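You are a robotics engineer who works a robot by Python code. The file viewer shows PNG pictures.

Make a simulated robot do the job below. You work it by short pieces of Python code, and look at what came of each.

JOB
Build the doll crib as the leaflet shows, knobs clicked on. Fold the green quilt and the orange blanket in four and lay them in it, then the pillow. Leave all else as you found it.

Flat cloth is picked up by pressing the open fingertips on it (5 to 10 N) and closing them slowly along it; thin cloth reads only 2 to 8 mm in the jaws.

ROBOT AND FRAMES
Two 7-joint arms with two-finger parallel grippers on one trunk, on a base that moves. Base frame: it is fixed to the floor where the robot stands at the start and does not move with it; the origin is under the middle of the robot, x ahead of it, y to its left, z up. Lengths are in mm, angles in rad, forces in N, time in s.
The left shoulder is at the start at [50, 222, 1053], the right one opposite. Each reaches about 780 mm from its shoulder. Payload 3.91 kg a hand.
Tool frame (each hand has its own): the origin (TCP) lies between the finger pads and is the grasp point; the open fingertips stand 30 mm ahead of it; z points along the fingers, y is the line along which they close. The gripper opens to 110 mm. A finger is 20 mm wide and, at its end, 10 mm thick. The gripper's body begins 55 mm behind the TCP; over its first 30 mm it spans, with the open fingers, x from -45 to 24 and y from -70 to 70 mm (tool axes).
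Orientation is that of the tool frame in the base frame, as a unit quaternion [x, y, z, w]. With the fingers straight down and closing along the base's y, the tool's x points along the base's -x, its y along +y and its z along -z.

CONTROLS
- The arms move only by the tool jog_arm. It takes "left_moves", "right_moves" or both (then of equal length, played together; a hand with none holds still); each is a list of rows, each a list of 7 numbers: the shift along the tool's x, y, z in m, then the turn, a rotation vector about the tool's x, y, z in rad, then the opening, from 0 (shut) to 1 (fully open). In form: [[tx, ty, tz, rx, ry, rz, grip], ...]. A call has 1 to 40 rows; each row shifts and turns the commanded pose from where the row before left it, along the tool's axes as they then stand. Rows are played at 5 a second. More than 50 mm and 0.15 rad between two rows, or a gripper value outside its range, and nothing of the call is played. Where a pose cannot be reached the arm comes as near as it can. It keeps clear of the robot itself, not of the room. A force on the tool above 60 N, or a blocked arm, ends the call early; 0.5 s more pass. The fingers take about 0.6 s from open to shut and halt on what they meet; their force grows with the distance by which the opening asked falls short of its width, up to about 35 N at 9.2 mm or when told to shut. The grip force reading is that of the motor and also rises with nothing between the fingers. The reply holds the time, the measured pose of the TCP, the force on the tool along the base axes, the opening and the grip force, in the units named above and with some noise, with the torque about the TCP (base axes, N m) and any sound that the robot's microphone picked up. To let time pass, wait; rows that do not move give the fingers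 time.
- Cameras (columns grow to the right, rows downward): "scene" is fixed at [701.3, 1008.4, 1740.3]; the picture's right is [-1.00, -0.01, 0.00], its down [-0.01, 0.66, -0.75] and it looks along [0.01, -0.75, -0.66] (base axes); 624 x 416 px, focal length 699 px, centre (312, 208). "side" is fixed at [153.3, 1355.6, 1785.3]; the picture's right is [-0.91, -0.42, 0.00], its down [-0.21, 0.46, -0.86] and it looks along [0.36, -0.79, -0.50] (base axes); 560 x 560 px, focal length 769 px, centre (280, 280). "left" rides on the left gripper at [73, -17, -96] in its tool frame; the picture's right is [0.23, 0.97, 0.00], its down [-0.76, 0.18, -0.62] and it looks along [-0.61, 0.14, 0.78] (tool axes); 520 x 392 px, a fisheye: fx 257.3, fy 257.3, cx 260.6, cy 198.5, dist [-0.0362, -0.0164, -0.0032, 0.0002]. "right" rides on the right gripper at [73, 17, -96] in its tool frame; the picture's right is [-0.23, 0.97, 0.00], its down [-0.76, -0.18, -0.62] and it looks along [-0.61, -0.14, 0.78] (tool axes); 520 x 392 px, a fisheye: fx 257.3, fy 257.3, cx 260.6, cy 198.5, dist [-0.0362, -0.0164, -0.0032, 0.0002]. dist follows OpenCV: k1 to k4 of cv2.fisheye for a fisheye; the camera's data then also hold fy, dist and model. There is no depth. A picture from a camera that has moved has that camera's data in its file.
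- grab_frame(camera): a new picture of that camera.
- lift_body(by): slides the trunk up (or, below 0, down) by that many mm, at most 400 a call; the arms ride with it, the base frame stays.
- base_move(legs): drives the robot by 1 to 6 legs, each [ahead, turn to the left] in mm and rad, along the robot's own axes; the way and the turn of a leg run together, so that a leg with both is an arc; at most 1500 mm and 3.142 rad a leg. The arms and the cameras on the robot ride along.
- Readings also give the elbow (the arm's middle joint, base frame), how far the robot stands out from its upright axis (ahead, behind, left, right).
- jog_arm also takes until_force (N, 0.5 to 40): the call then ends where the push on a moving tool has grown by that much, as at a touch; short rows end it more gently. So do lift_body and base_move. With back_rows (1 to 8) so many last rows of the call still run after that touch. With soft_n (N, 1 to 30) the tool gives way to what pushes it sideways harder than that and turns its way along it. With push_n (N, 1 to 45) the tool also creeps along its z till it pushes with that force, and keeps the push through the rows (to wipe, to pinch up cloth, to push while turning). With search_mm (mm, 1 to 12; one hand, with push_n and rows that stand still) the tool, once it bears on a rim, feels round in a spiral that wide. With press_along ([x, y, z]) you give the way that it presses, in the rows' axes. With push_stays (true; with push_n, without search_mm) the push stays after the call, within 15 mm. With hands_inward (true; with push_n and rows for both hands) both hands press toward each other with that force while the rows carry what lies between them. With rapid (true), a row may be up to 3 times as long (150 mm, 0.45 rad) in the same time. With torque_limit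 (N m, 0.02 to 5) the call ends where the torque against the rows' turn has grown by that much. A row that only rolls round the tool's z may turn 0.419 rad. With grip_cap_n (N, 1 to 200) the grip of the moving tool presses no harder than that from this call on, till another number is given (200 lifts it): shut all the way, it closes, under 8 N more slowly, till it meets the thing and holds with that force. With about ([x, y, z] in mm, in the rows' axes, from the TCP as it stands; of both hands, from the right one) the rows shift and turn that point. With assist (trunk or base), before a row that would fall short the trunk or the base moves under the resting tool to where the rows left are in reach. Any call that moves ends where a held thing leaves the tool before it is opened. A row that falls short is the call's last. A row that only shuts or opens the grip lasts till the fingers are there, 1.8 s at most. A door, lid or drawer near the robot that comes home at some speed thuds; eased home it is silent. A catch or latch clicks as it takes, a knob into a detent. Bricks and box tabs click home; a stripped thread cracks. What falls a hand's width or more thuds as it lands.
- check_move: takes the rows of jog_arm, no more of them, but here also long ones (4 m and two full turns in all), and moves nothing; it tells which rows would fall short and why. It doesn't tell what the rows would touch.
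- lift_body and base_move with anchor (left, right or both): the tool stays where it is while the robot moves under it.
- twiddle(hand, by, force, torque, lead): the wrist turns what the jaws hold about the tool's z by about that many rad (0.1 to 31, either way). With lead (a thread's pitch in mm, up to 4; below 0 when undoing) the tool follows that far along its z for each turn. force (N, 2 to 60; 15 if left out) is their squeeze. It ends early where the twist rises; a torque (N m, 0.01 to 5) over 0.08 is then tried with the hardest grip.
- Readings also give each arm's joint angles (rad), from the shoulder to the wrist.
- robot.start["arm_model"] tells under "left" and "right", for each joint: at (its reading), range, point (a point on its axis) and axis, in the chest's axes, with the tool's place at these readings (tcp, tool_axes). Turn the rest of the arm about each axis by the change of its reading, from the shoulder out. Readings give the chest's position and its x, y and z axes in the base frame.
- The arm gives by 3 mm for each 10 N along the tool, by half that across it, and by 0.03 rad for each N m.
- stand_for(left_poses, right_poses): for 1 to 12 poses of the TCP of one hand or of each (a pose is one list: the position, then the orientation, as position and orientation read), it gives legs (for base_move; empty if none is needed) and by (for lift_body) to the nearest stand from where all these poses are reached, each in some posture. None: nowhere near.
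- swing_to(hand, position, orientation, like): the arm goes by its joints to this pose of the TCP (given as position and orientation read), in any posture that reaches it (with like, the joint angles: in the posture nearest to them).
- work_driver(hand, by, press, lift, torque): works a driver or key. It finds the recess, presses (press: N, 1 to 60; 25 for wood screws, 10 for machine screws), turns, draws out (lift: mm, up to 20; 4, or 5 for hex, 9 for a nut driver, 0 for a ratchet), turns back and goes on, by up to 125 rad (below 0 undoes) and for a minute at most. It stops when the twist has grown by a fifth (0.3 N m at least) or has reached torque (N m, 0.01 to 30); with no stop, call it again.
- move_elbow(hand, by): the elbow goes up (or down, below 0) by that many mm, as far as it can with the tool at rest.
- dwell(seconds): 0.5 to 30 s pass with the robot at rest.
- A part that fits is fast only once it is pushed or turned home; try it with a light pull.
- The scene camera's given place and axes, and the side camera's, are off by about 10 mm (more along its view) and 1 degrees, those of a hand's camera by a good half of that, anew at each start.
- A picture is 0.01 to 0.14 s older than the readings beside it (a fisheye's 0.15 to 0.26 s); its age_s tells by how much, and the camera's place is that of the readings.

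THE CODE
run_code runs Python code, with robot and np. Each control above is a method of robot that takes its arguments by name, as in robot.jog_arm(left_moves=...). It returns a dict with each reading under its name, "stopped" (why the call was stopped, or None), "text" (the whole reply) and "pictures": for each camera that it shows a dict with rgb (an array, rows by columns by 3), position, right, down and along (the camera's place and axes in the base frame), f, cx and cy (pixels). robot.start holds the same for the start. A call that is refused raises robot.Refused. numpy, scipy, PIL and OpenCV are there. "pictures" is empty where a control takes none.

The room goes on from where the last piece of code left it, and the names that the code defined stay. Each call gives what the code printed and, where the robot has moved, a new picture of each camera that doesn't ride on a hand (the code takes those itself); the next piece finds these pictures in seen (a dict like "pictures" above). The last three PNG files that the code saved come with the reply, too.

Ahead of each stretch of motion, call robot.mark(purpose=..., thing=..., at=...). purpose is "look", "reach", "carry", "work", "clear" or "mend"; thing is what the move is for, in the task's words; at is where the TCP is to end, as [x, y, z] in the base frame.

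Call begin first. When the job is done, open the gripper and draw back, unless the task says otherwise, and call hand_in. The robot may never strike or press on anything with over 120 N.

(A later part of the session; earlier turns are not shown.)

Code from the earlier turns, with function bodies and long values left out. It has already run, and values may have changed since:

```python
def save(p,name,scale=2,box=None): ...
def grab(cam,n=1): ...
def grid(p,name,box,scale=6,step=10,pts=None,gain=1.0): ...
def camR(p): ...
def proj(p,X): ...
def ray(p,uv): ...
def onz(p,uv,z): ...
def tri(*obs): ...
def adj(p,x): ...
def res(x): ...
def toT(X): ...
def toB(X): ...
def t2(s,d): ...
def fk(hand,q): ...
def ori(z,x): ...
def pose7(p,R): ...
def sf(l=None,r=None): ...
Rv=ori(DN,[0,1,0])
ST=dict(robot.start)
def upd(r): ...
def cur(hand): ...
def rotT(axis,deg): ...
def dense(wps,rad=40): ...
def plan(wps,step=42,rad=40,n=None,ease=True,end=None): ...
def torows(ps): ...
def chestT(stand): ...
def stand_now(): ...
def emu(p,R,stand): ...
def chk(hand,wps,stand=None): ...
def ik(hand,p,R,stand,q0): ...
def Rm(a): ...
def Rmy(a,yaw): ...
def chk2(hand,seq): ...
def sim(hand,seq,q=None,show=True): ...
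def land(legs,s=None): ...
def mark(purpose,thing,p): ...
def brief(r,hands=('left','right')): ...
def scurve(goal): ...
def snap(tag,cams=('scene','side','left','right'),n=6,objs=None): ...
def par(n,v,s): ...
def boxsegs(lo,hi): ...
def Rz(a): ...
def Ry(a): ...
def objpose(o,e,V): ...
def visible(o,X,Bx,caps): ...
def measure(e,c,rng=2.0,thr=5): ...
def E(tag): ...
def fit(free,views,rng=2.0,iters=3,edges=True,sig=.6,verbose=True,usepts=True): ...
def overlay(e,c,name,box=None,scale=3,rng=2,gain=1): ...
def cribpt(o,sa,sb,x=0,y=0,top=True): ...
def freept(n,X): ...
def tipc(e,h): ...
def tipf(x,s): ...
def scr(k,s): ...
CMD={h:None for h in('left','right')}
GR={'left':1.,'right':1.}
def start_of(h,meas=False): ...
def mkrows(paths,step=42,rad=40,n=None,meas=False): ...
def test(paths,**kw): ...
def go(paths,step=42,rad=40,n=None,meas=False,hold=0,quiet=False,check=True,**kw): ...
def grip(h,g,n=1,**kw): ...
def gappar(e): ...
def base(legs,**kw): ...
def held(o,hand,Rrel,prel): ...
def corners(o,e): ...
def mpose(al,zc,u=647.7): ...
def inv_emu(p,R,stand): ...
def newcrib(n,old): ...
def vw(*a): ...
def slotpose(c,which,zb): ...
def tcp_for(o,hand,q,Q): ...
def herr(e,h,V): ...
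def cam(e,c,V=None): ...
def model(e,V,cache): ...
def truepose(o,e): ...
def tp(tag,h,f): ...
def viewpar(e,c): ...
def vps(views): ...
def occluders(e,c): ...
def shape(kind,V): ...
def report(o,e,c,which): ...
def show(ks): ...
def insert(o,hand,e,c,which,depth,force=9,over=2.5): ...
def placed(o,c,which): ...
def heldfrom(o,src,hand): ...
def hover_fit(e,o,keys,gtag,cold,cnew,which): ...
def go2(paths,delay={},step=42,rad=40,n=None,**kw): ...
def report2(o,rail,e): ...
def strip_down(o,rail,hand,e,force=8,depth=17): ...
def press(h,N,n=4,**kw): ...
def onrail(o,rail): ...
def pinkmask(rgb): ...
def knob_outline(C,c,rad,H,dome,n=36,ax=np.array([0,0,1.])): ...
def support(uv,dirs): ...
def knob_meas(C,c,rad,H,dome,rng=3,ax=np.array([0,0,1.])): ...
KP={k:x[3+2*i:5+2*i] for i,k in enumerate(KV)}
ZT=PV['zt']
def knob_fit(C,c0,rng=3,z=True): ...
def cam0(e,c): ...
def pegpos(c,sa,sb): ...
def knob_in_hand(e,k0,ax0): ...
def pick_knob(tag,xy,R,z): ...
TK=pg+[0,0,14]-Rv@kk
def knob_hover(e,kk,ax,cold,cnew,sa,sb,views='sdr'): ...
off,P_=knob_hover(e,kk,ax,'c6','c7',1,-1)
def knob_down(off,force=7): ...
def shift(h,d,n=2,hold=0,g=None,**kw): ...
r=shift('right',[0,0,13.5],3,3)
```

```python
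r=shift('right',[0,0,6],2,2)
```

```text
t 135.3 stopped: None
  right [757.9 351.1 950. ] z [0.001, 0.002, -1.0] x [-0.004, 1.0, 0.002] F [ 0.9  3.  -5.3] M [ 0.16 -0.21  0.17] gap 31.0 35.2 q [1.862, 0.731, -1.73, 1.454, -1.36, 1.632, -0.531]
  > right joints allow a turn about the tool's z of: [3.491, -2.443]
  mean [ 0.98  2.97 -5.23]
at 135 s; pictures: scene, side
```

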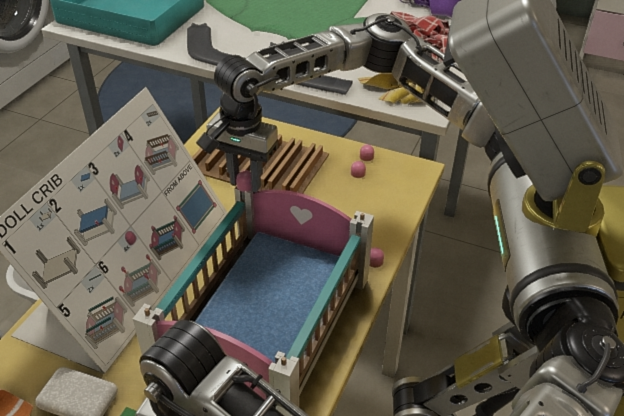

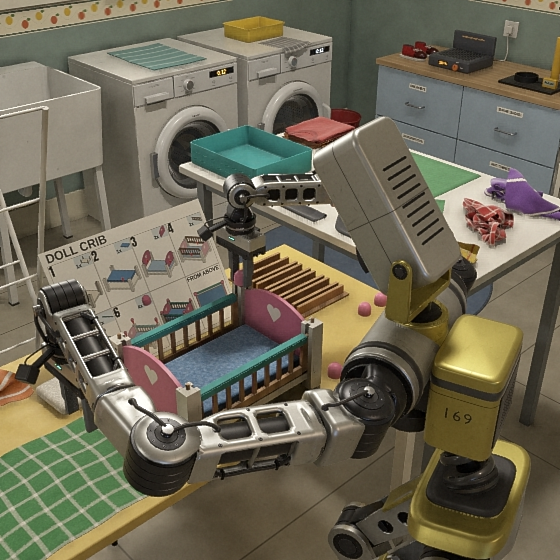

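```python
pgD=pegpos('c7',-1,1);TKD=pgD+[0,0,14+32.8]
print(chk('right',[((757,351,1010),Rv),((*KP['K2'],900),Rv),((*KP['K2'],790),Rv),((640,150,1000),Rv),((560,600,1005),Rv),(TKD,Rv),(TKD-[0,0,30],Rv)]))
mark('clear','knob',cur('right')[0]+[0,0,50])
grip('right',.45)
pc,Rc=cur('right')
mark('reach','knob',(*KP['K2'],790.5))
r=go({'right':[(pc+[0,0,50],Rc),((720,240,1000),Rv),((*KP['K2'],900),Rv),((*KP['K2'],830),Rv)]},rad=22,meas=True)
p=snap('k2_pre',('right','scene'));e=E('k2_pre');print(knob_fit(cam0(e,'right'),np.r_[KP['K2'],ZT]),KP['K2'])
```

```text
every row is in reach
t 136.3 stopped: None
  right [756.9 350.9 950.1] z [0.001, 0.002, -1.0] x [-0.004, 1.0, 0.002] F [ 0.7 -1.4  1.1] M [0.33 0.09 0.16] gap 49.0 0.2 q [1.862, 0.731, -1.728, 1.457, -1.361, 1.632, -0.527]
  > right joints allow a turn about the tool's z of: [3.491, -2.443]
t 139.3 stopped: None
  right [644.9  49.9 833.8] z [-0.001, -0.004, -1.0] x [0.005, 1.0, -0.004] F [-1.  -1.   0.9] M [ 0.24 -0.1   0.17] gap 49.0 0.0 q [1.862, 1.761, -1.92, 1.953, -1.649, 1.536, -1.03]
  > right joints allow a turn about the tool's z of: [4.014, -1.92]
(array([645.42,  51.4 , 758.  ]), np.int64(18), np.float64(0.23870330185559144)) [645.68  50.16]
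at 139 s; pictures: scene, side
```

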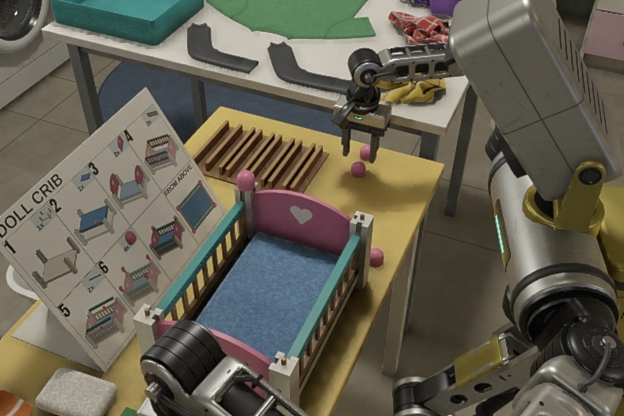

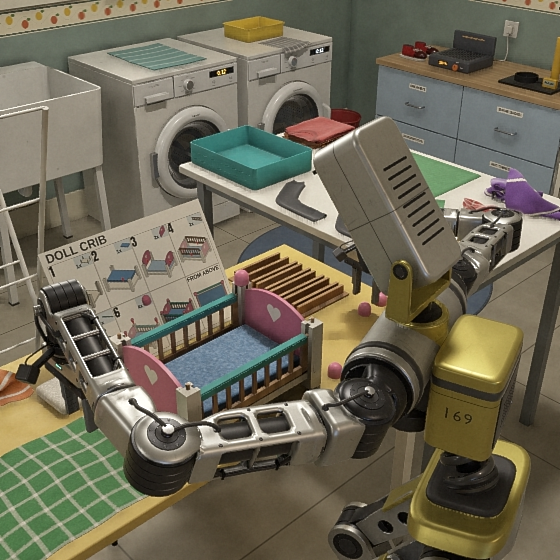

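```python
kk,ax=pick_knob('K2',(645.5,50.5),Rv,790.8);print(kk,ax)
assert 27<ST['right_finger_gap']<34
pg=pegpos('c7',-1,1);pc,Rc=cur('right');TK=pg+[0,-1,14]-Rv@kk
mark('carry','knob',TK-[0,0,14])
r=go({'right':[(pc+[0,0,90],Rc),((635,230,1000),Rv),((560,600,1000),Rv),(TK+[2,-12,25],Rv),(TK,Rv)]},rad=22,meas=True)
p=snap('kD_over',n=8);e=E('kD_over')
off,P_=knob_hover(e,kk,ax,'c7','c8',-1,1,'sdlr')
overlay(e,'right','a.png',None,2.5);overlay(e,'side','c.png',(140,320,240,430),9);overlay(e,'left','b.png',None,2.5)
```

```text
t 141.4 stopped: None
  right [645.5  50.1 791.2] z [0.001, 0.002, -1.0] x [0.002, 1.0, 0.002] F [ 0.3 -0.3 -0.3] M [-0.04  0.04  0.16] gap 31.2 35.2 q [1.78, 1.737, -1.998, 1.923, -1.681, 1.374, -1.031]
  > right joints allow a turn about the tool's z of: [4.014, -1.92]
[ 0.05  0.   33.2 ] [ 0.  0. -1.]
t 145.9 stopped: None
  right [536.3 670.3 966.4] z [0.001, 0.002, -1.0] x [0.0, 1.0, 0.002] F [-0.1 -0.2 -0.8] M [0.09 0.07 0.09] gap 31.2 35.0 q [1.925, -0.227, -1.665, 1.136, -1.189, 1.56, 0.11]
  > right joints allow a turn about the tool's z of: [2.967, -3.142]
c8u=647.67, c8v=511.30, c8a=-0.03, kD_overright0=-0.07, kD_overright1=-0.22, kD_overright2=0.23, kD_overright3=-0.06, kD_overright4=-0.03, kD_overright5=0.02
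knob in hand: model [ 0.05  0.   33.2 ] seen [-0.21  0.   33.2 ] 14
knob - peg [-1.5  -1.39 13.82]
at 146 s; pictures: scene, side, a.png, c.png, b.png
```

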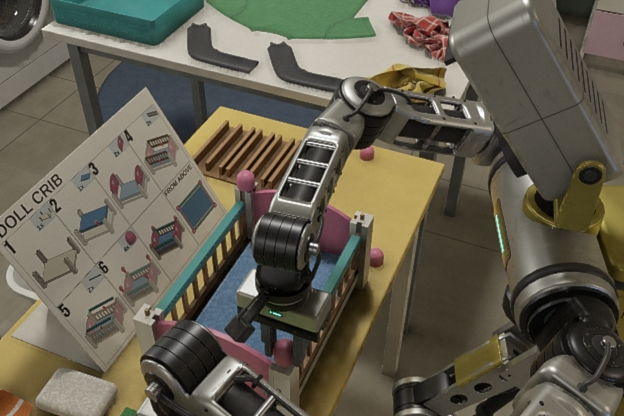

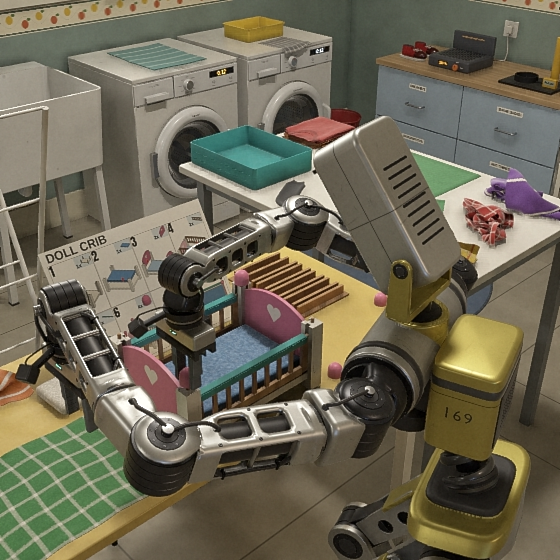

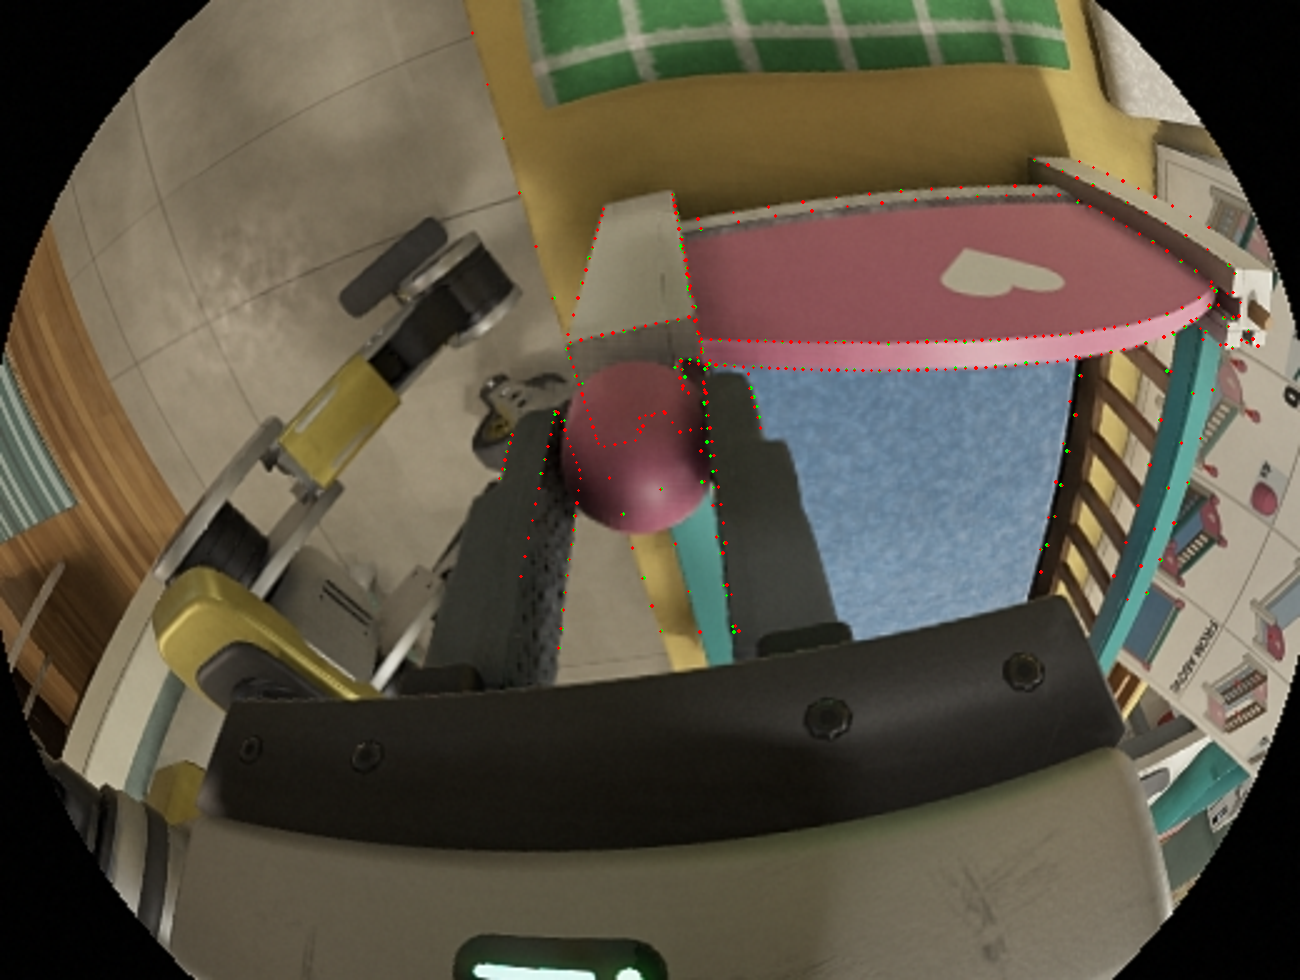

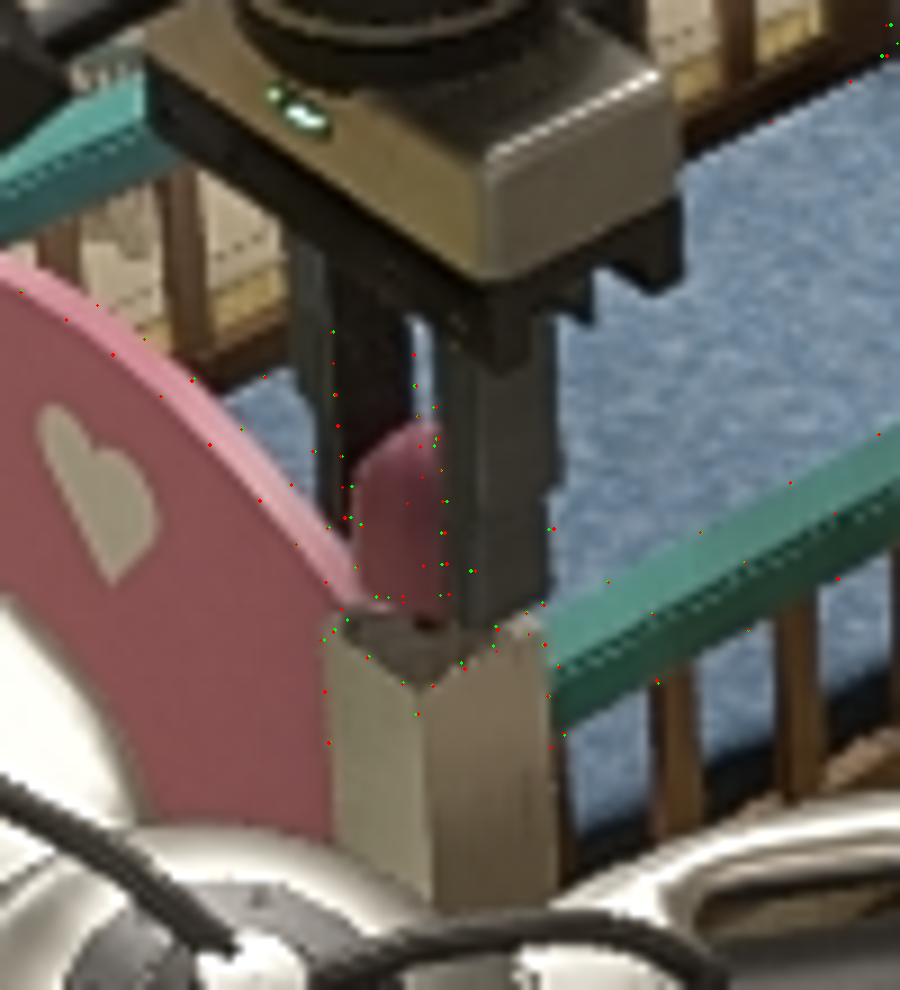

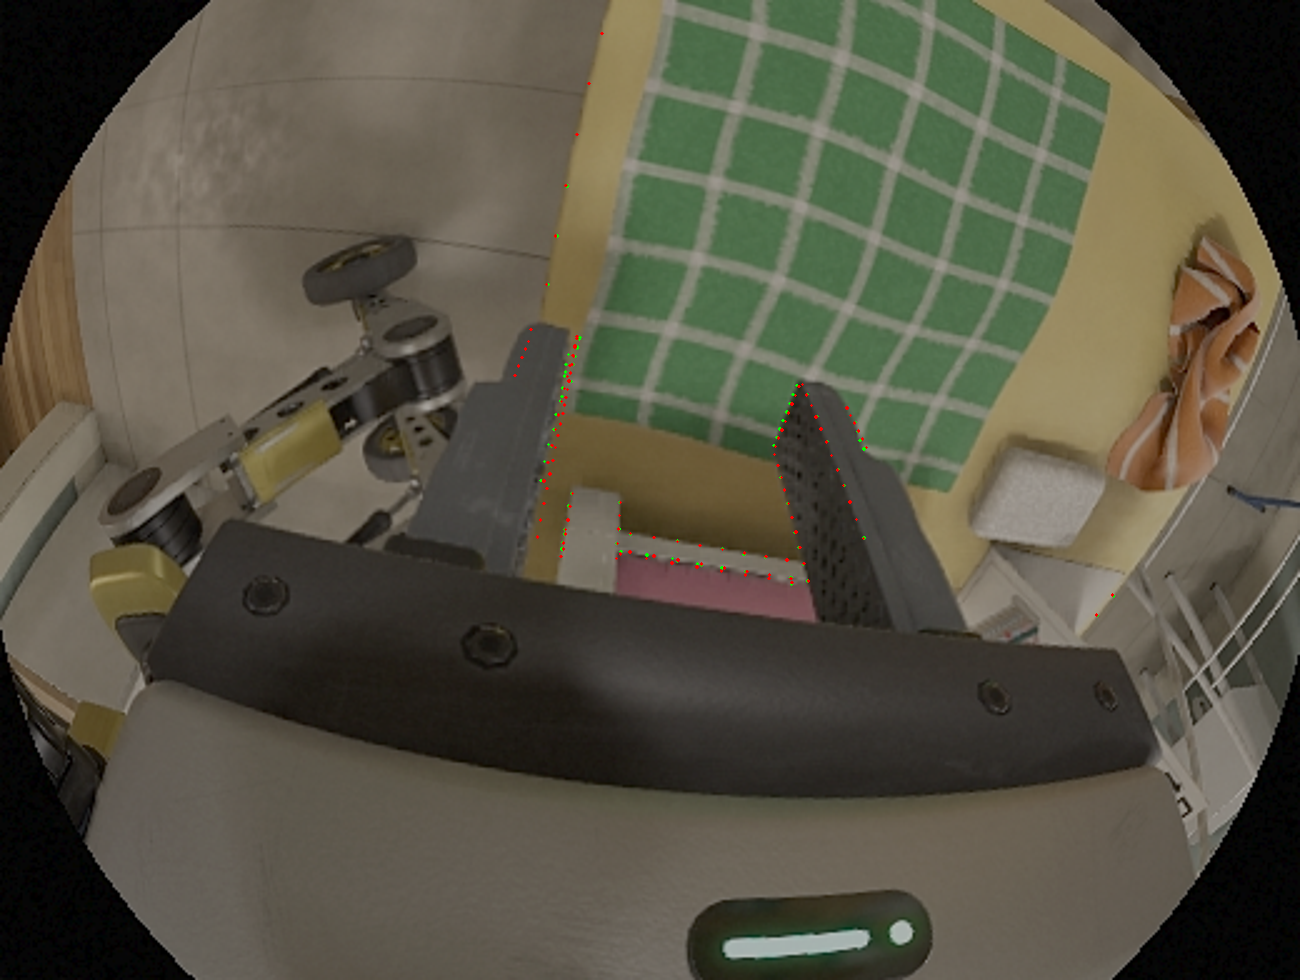

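```python
def knob_home(off,**kw):
    b=knob_down(off);h=(cur('right')[0]-b)[2]
    assert h<4, 'on the rim'
    r=press('right',30,4,**kw)
    if 'snap' not in r['text']: r=press('right',44,4,**kw)
    assert 'snap' in r['text']
    F=toT(ST['right_wrist_force'])[2];z0=cur('right')[0][2]
    r=shift('right',[0,0,.58*(F+4.5)],4,2);print('rose',cur('right')[0][2]-z0)
mark('work','knob',TK-[0,0,14])
knob_home(off)
RK4=rotT([1,0,0],28)@Rv;print(RK4[:,2])
tipK4=np.r_[KP['K4'],ZT+10]-RK4[:,2]*26.6
print(tipK4,chk('right',[((537,671,1010),Rv),((560,330,1010),Rv),(tipK4+[0,-45,150],RK4),(tipK4,RK4),(tipK4+[0,-20,200],RK4),(tipK4+[12,64,190],RK4),(tipK4+[12,64,150],RK4)]))
```

```text
t 147.8 stopped: None
  right [538.1 671.2 952.5] z [0.002, 0.003, -1.0] x [0.002, 1.0, 0.003] F [-0.5 -1.1  4.7] M [ 0.16 -0.04  0.19] gap 31.2 35.0 q [1.899, -0.229, -1.684, 1.141, -1.204, 1.536, 0.11]
  > right joints allow a turn about the tool's z of: [2.967, -3.142]
knob base over the post [ 0.37 -0.41 -0.08]
t 148.9 stopped: None
  right [537.8 671.2 949.9] z [0.009, 0.01, -1.0] x [0.003, 1.0, 0.011] F [-0.9 -0.2 29.6] M [-0.27 -0.1   0.26] gap 31.2 35.7 q [1.894, -0.227, -1.688, 1.148, -1.215, 1.525, 0.113]
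  > right joints allow a turn about the tool's z of: [2.967, -3.142]
sank 2.6
t 149.9 stopped: None
  right [537.6 671.2 949.8] z [0.017, 0.01, -1.0] x [0.002, 1.0, 0.01] F [-1.1 -1.1 43.9] M [-0.35 -0.25  0.25] gap 31.2 35.0 q [1.895, -0.229, -1.689, 1.152, -1.22, 1.522, 0.119]
  > right joints allow a turn about the tool's z of: [2.967, -3.142]
sank 0.1
Traceback (most recent call last):
  File "code66", line 11, in <module>
    knob_home(off)
    ~~~~~~~~~^^^^^
  File "code66", line 7, in knob_home
    assert 'snap' in r['text']
           ^^^^^^^^^^^^^^^^^^^
AssertionError
at 150 s; pictures: scene, side
```

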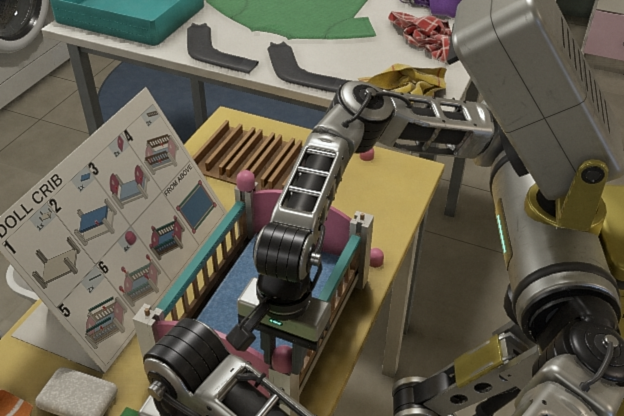

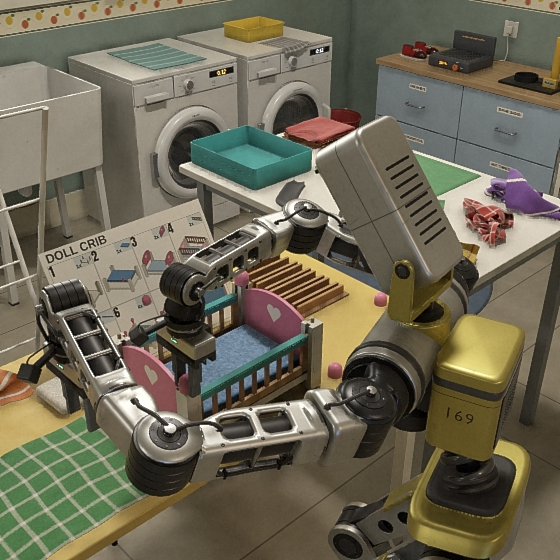

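```python
p=snap('kD_press',('right',),4)
a=np.hstack([E('kD_over')['pics']['right']['rgb'][110:240,200:320],p['right']['rgb'][110:240,200:320]])
r=shift('right',[0,0,28],5,3)
p=snap('kD_pull',('right','side'),4)
a=np.hstack([a,p['right']['rgb'][110:240,200:320]]);save(a,'a.png',4)
```

```text
t 151.6 stopped: None
  right [538.5 671.8 956.8] z [0.002, -0.004, -1.0] x [0.0, 1.0, -0.004] F [-0.4 -1.5 -0.4] M [ 0.18  0.06 -0.11] gap 31.2 34.8 q [1.904, -0.236, -1.676, 1.126, -1.201, 1.553, 0.103]
  > right joints allow a turn about the tool's z of: [2.967, -3.142]
  mean [-0.48 -1.38 -0.36]
at 152 s; pictures: scene, side, a.png
```

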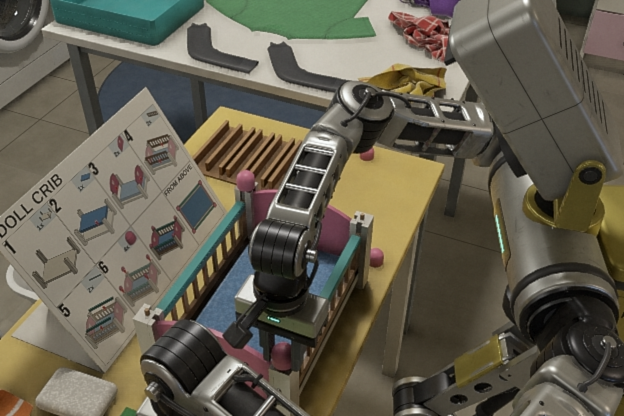

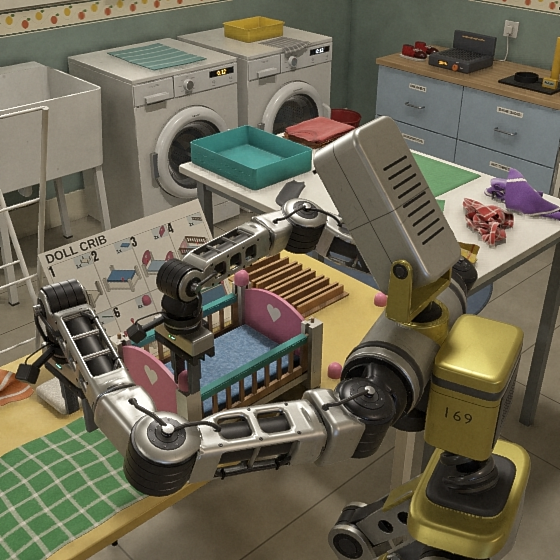

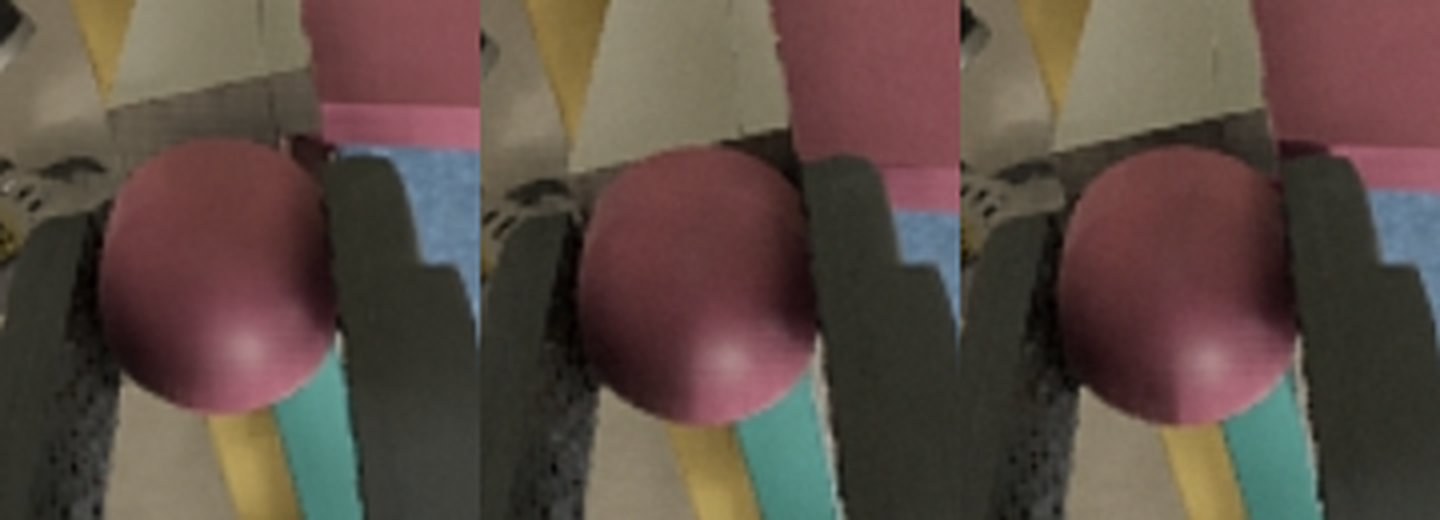

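```python
mark('mend','knob',(537.8,671.4,980))
pc,Rc=cur('right');b=np.array([537.8,671.4,950.2])
r=go({'right':[(b+[0,0,15],Rv)]},n=2,meas=True,quiet=True)
r=go({'right':[(b+[0,0,-1.5],Rv)]},step=3,meas=True,until_force=7,hold=1)
assert cur('right')[0][2]<953
def top_press(peg,R,N=45):
    "let go, rise, shut the fingers and press on the knob's top"
    grip('right',.42);pc,Rc=cur('right');top=peg+[0,0,31]
    tcp=top-R[:,2]*30
    go({'right':[(pc+[0,0,40],Rc,.42),(tcp+[0,0,12],R,0)]},n=4,rad=8,meas=True,quiet=True)
    grip('right',0)
    go({'right':[(tcp+[0,0,-3],R)]},step=3,meas=True,until_force=7,hold=1)
    return press('right',N,4)
r=top_press(pegpos('c8',-1,1),Rv)
p=snap('kD_top',('right','side'),4);save(p['right'],'a.png',2)
```

```text
t 154.5 stopped: stopped in row 8 (right hand): the force on the tool changed by as much as was asked; the commanded pose now lies on the row's line, as far along as the tool got
  right [538.  671.6 950.4] z [0.002, -0.004, -1.0] x [-0.007, 1.0, -0.004] F [-0.8  0.   1. ] M [ 0.07 -0.2   0.12] gap 31.2 34.9 q [1.894, -0.234, -1.682, 1.136, -1.21, 1.541, 0.101]
  > right joints allow a turn about the tool's z of: [2.967, -3.142]
  > stopped in row 8 (right hand): the force on the tool changed by as much as was asked; the commanded pose now lies on the row's line, as far along as the tool got
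t 155.1 stopped: None
  right [537.9 671.7 950.3] z [0.002, -0.004, -1.0] x [-0.007, 1.0, -0.004] F [-1.   0.3  0.5] M [ 0.05 -0.18  0.1 ] gap 46.3 0.0 q [1.894, -0.234, -1.682, 1.138, -1.21, 1.541, 0.101]
  > right joints allow a turn about the tool's z of: [2.967, -3.142]
t 156.5 stopped: None
  right [538.  671.5 992.6] z [0.002, -0.001, -1.0] x [0.0, 1.0, -0.001] F [-0.6 -0.4  1.6] M [-0.08 -0.07 -0.15] gap 0.0 27.1 q [1.958, -0.243, -1.628, 1.077, -1.169, 1.62, 0.08]
  > right joints allow a turn about the tool's z of: [3.142, -3.142]
t 158.3 stopped: None
  right [537.2 671.6 980.2] z [0.001, 0.002, -1.0] x [0.003, 1.0, 0.002] F [-0.8 -0.1  7.8] M [-0.11 -0.14  0.  ] gap 0.0 27.5 q [1.939, -0.237, -1.642, 1.1, -1.183, 1.595, 0.094]
  > right joints allow a turn about the tool's z of: [2.967, -3.142]
t 159.4 stopped: None
  right [537.3 671.1 979. ] z [0.007, 0.014, -1.0] x [0.005, 1.0, 0.014] F [ 0.3 -1.  43.9] M [-0.07  0.14  0.14] gap 0.0 27.3 q [1.932, -0.23, -1.642, 1.11, -1.194, 1.58, 0.099]
  > right joints allow a turn about the tool's z of: [2.967, -3.142]
  > heard: snap
sank 1.2
at 159 s; pictures: scene, side, a.png
```

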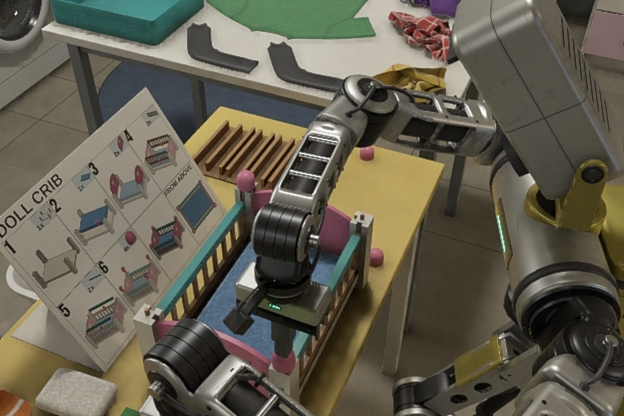

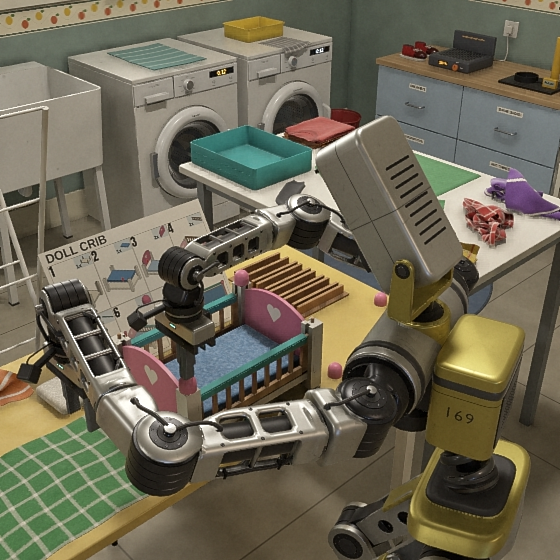

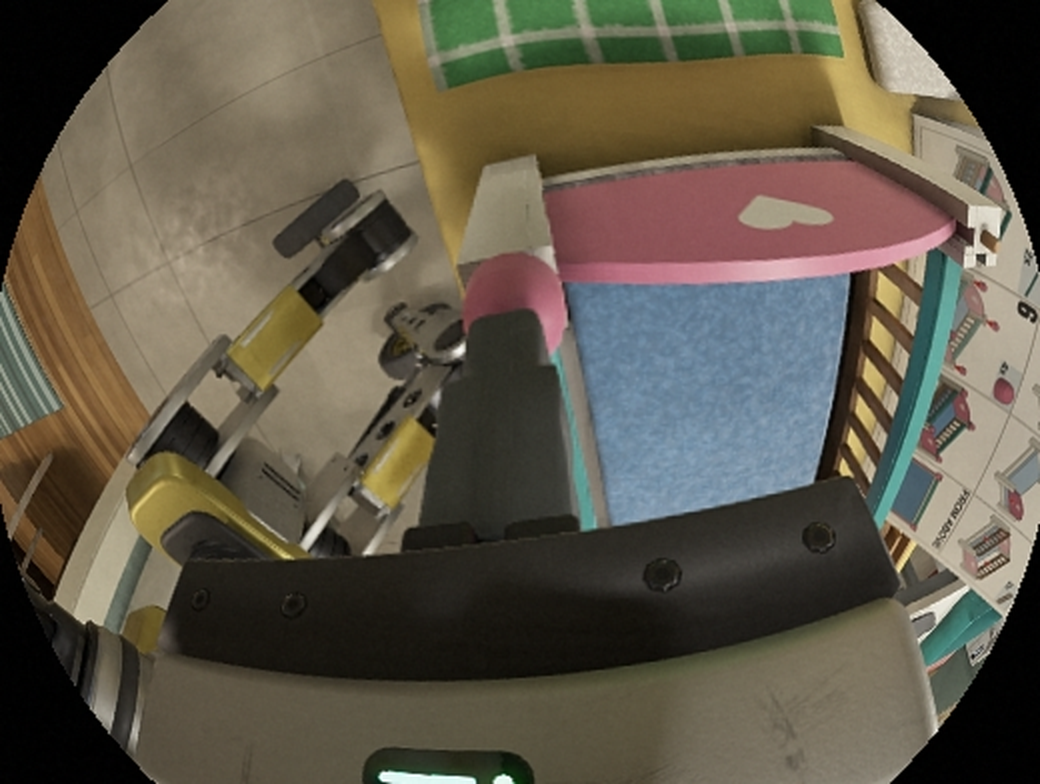

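```python
RK4=rotT([1,0,0],28)@Rv
tK4=np.r_[KP['K4'],ZT+10]-RK4[:,2]*26.6;print(tK4)
print(chk('right',[((537,671,1030),Rv),((560,330,1030),Rv),(tK4+[0,-45,170],RK4),(tK4+[0,0,21],RK4),(tK4+[0,-20,220],RK4),(tK4+[12,64,210],RK4),(tK4+[12,64,170],RK4),((537.7,351.3,1015),Rv),((537.7,351.3,990),Rv)]))
pc,Rc=cur('right');CMD['right']=(pc-[0,0,21],Rv)
mark('reach','knob',tK4)
r=go({'right':[(pc+[0,0,35],Rv,0),((555,360,1012),Rv,.44),(tK4+[0,-45,160],RK4,.44),(tK4+[0,-20,62],RK4,.44)]},rad=22)
print(toT(ST['right_elbow']))
p=snap('k4_pre',('right','scene','side'));e=E('k4_pre');print(knob_fit(cam0(e,'right'),np.r_[KP['K4'],ZT]),KP['K4']);overlay(e,'right','a.png',None,2.5)
```

```text
[525.36 274.59 791.49]
right hand would fall short: row 4, 5 (row 4: joint 4 at its end (1 is at the shoulder); short by 127.0 mm and 0.0 rad; another posture of the arm reaches the last pose; with assist the robot looks for a place from which the rows are in reach)
Traceback (most recent call last):
  File "code69", line 7, in <module>
    r=go({'right':[(pc+[0,0,35],Rv,0),((555,360,1012),Rv,.44),(tK4+[0,-45,160],RK4,.44),(tK4+[0,-20,62],RK4,.44)]},rad=22)
  File "code19", line 21, in go
    if 'every row is in reach' not in t: raise RuntimeError(t)
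                                         ^^^^^^^^^^^^^^^^^^^^^
RuntimeError: right hand would fall short: row 15, 16 (row 15: joint 4 at its end (1 is at the shoulder); short by 25.0 mm and 0.0 rad; the last pose is in reach with the trunk moved by 50.0 mm; with assist the robot looks for a place from which the rows are in reach)
at 159 s; pictures: scene, side
```

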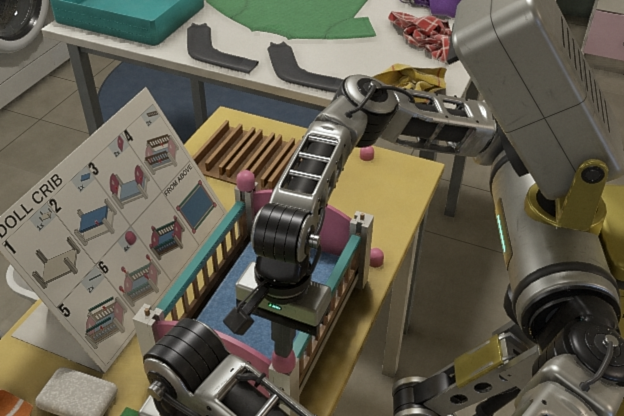

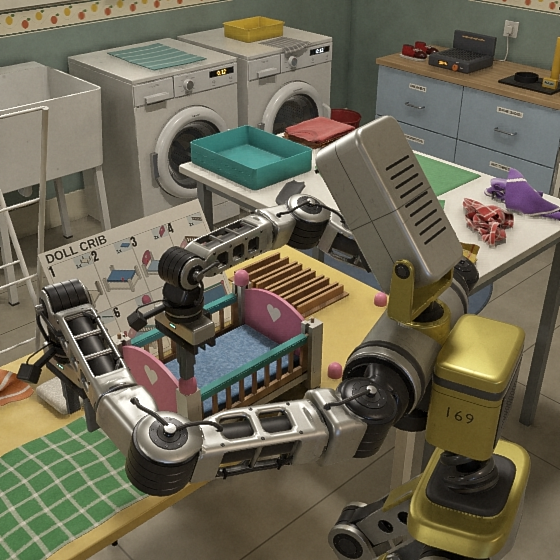

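```python
RK4=rotT([0,0,1],25)@rotT([1,0,0],28)@Rv
tK4=np.r_[KP['K4'],ZT+10]-RK4[:,2]*26.6;print(tK4);lean=-RK4[:,2]*[1,1,0]/np.sin(np.radians(28))
print(chk('right',[((537,671,1030),Rv),((560,330,1030),Rv),(tK4+lean*45+[0,0,170],RK4),(tK4+[0,0,21],RK4),(tK4+lean*20+[0,0,220],RK4),(tK4+[12,64,210],RK4),(tK4+[12,64,170],RK4),((537.7,351.3,1015),Rv),((537.7,351.3,990),Rv)]))
pc,Rc=cur('right');CMD['right']=(pc-[0,0,21],Rv)
mark('reach','knob',tK4)
r=go({'right':[(pc+[0,0,35],Rv,0),((560,360,1012),Rv,.44),(tK4+lean*45+[0,0,160],RK4,.44),(tK4+lean*20+[0,0,62],RK4,.44)]},rad=22)
print(toT(ST['right_elbow']))
p=snap('k4_pre',('right','scene','side'));e=E('k4_pre');print(knob_fit(cam0(e,'right'),np.r_[KP['K4'],ZT]),KP['K4']);overlay(e,'right','a.png',None,2.5)
```

```text
[530.63 275.76 791.49]
every row is in reach
t 163.4 stopped: None
  right [539.2 258.4 852. ] z [-0.2, 0.425, -0.883] x [-0.373, 0.801, 0.469] F [-0.5 -0.6  0.6] M [ 0.01 -0.16  0.14] gap 48.0 0.1 q [1.543, 1.611, -1.691, 2.365, -1.264, 1.185, -1.018]
  > right joints allow a turn about the tool's z of: [4.014, -1.92]
[ 428.08  -67.59 1052.  ]
(array([525.28, 287.85, 758.  ]), np.int64(17), np.float64(0.2517175800605272)) [525.36 287.07]
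at 163 s; pictures: scene, side, a.png
```

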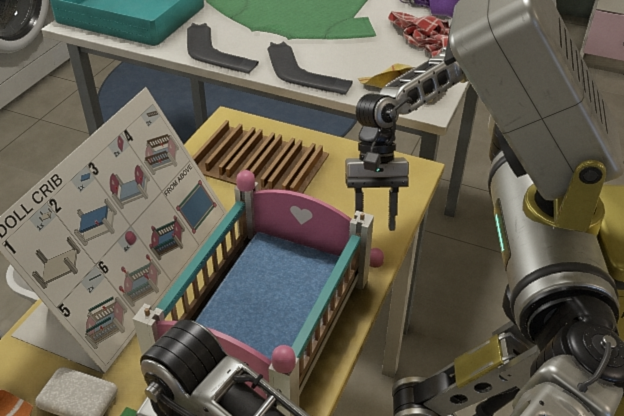

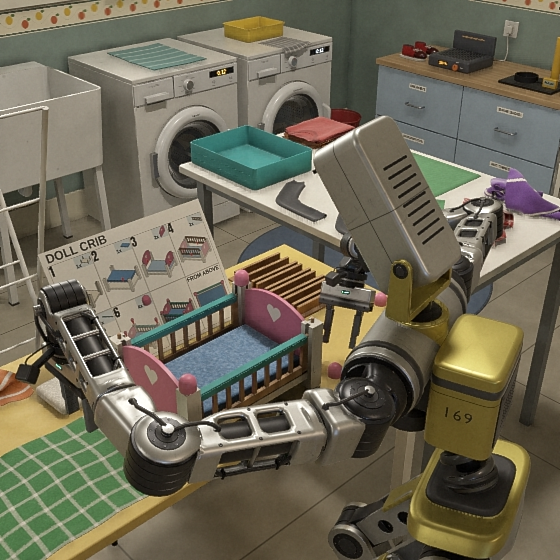

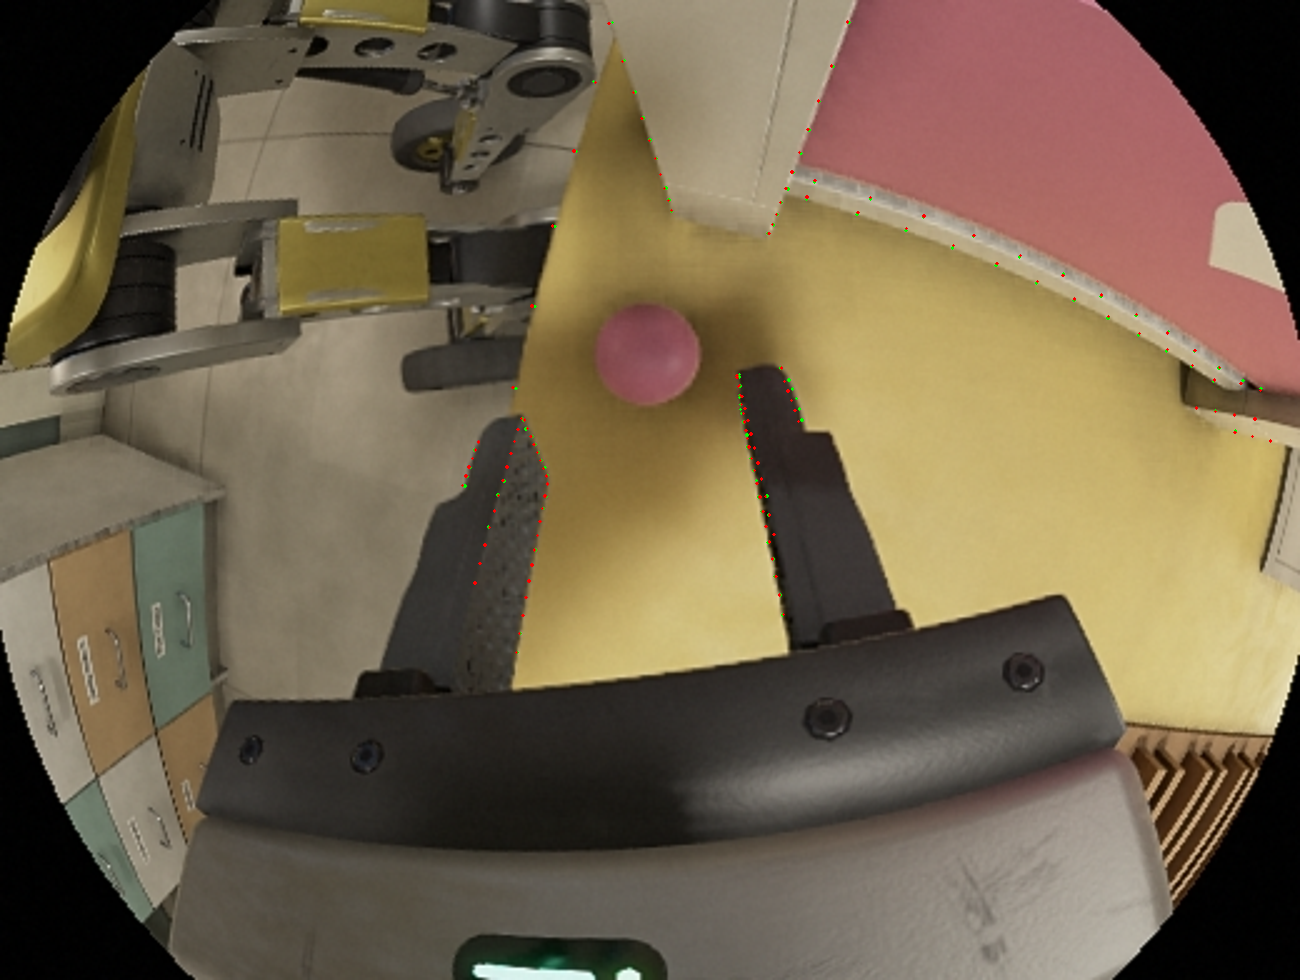

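```python
KP['K4']=np.array([525.3,287.5]);tK4=np.r_[KP['K4'],ZT+10.3]-RK4[:,2]*26.6
kk,ax=pick_knob('K4',tK4[:2],RK4,tK4[2]);print(kk,ax)
assert 27<ST['right_finger_gap']<34
pg=pegpos('c8',-1,-1);pc,Rc=cur('right');TK=pg+[0,0,14]-RK4@kk
mark('carry','knob',TK-[0,0,14])
r=go({'right':[(pc+lean*8+[0,0,60],Rc),(pc+lean*8+[0,0,185],RK4),(TK+[-2,-12,20],RK4),(TK,RK4)]},rad=15,meas=True,step=36)
p=snap('kB_over',n=8);e=E('kB_over')
off,P_=knob_hover(e,kk,ax,'c8','c9',-1,-1,'sdr')
overlay(e,'right','a.png',None,2.5);overlay(e,'side','c.png',(270,260,370,370),9);grid(e['pics']['right'],'b.png',(215,110,335,250),6,10,P_)
```

```text
t 165.4 stopped: None
  right [530.6 275.7 792.7] z [-0.198, 0.424, -0.884] x [-0.373, 0.801, 0.468] F [ 1.5 -0.8  0.7] M [0.05 0.15 0.25] gap 31.2 35.0 q [1.395, 1.513, -1.794, 2.347, -1.452, 0.984, -0.972]
  > right joints allow a turn about the tool's z of: [3.84, -1.92]
[-4.82  0.   36.72] [ 0.47  0.   -0.88]
t 167.6 stopped: None
  right [543.7 339.6 968.3] z [-0.198, 0.431, -0.88] x [-0.374, 0.797, 0.474] F [ 0.2 -0.9  0.5] M [ 0.05 -0.15  0.09] gap 31.2 34.8 q [1.869, 1.271, -1.567, 2.306, -1.026, 1.319, -0.635]
  > right joints allow a turn about the tool's z of: [3.665, -2.443]
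c9u=647.72, c9v=511.27, c9a=-0.01, kB_overright0=-0.43, kB_overright1=-0.34, kB_overright2=0.99, kB_overright3=-0.08, kB_overright4=0.00, kB_overright5=-0.03
knob in hand: model [-4.82  0.   36.72] seen [-4.69  0.   36.78] 12
knob - peg [ 0.07  0.03 15.05]
at 168 s; pictures: scene, side, a.png, c.png, b.png
```

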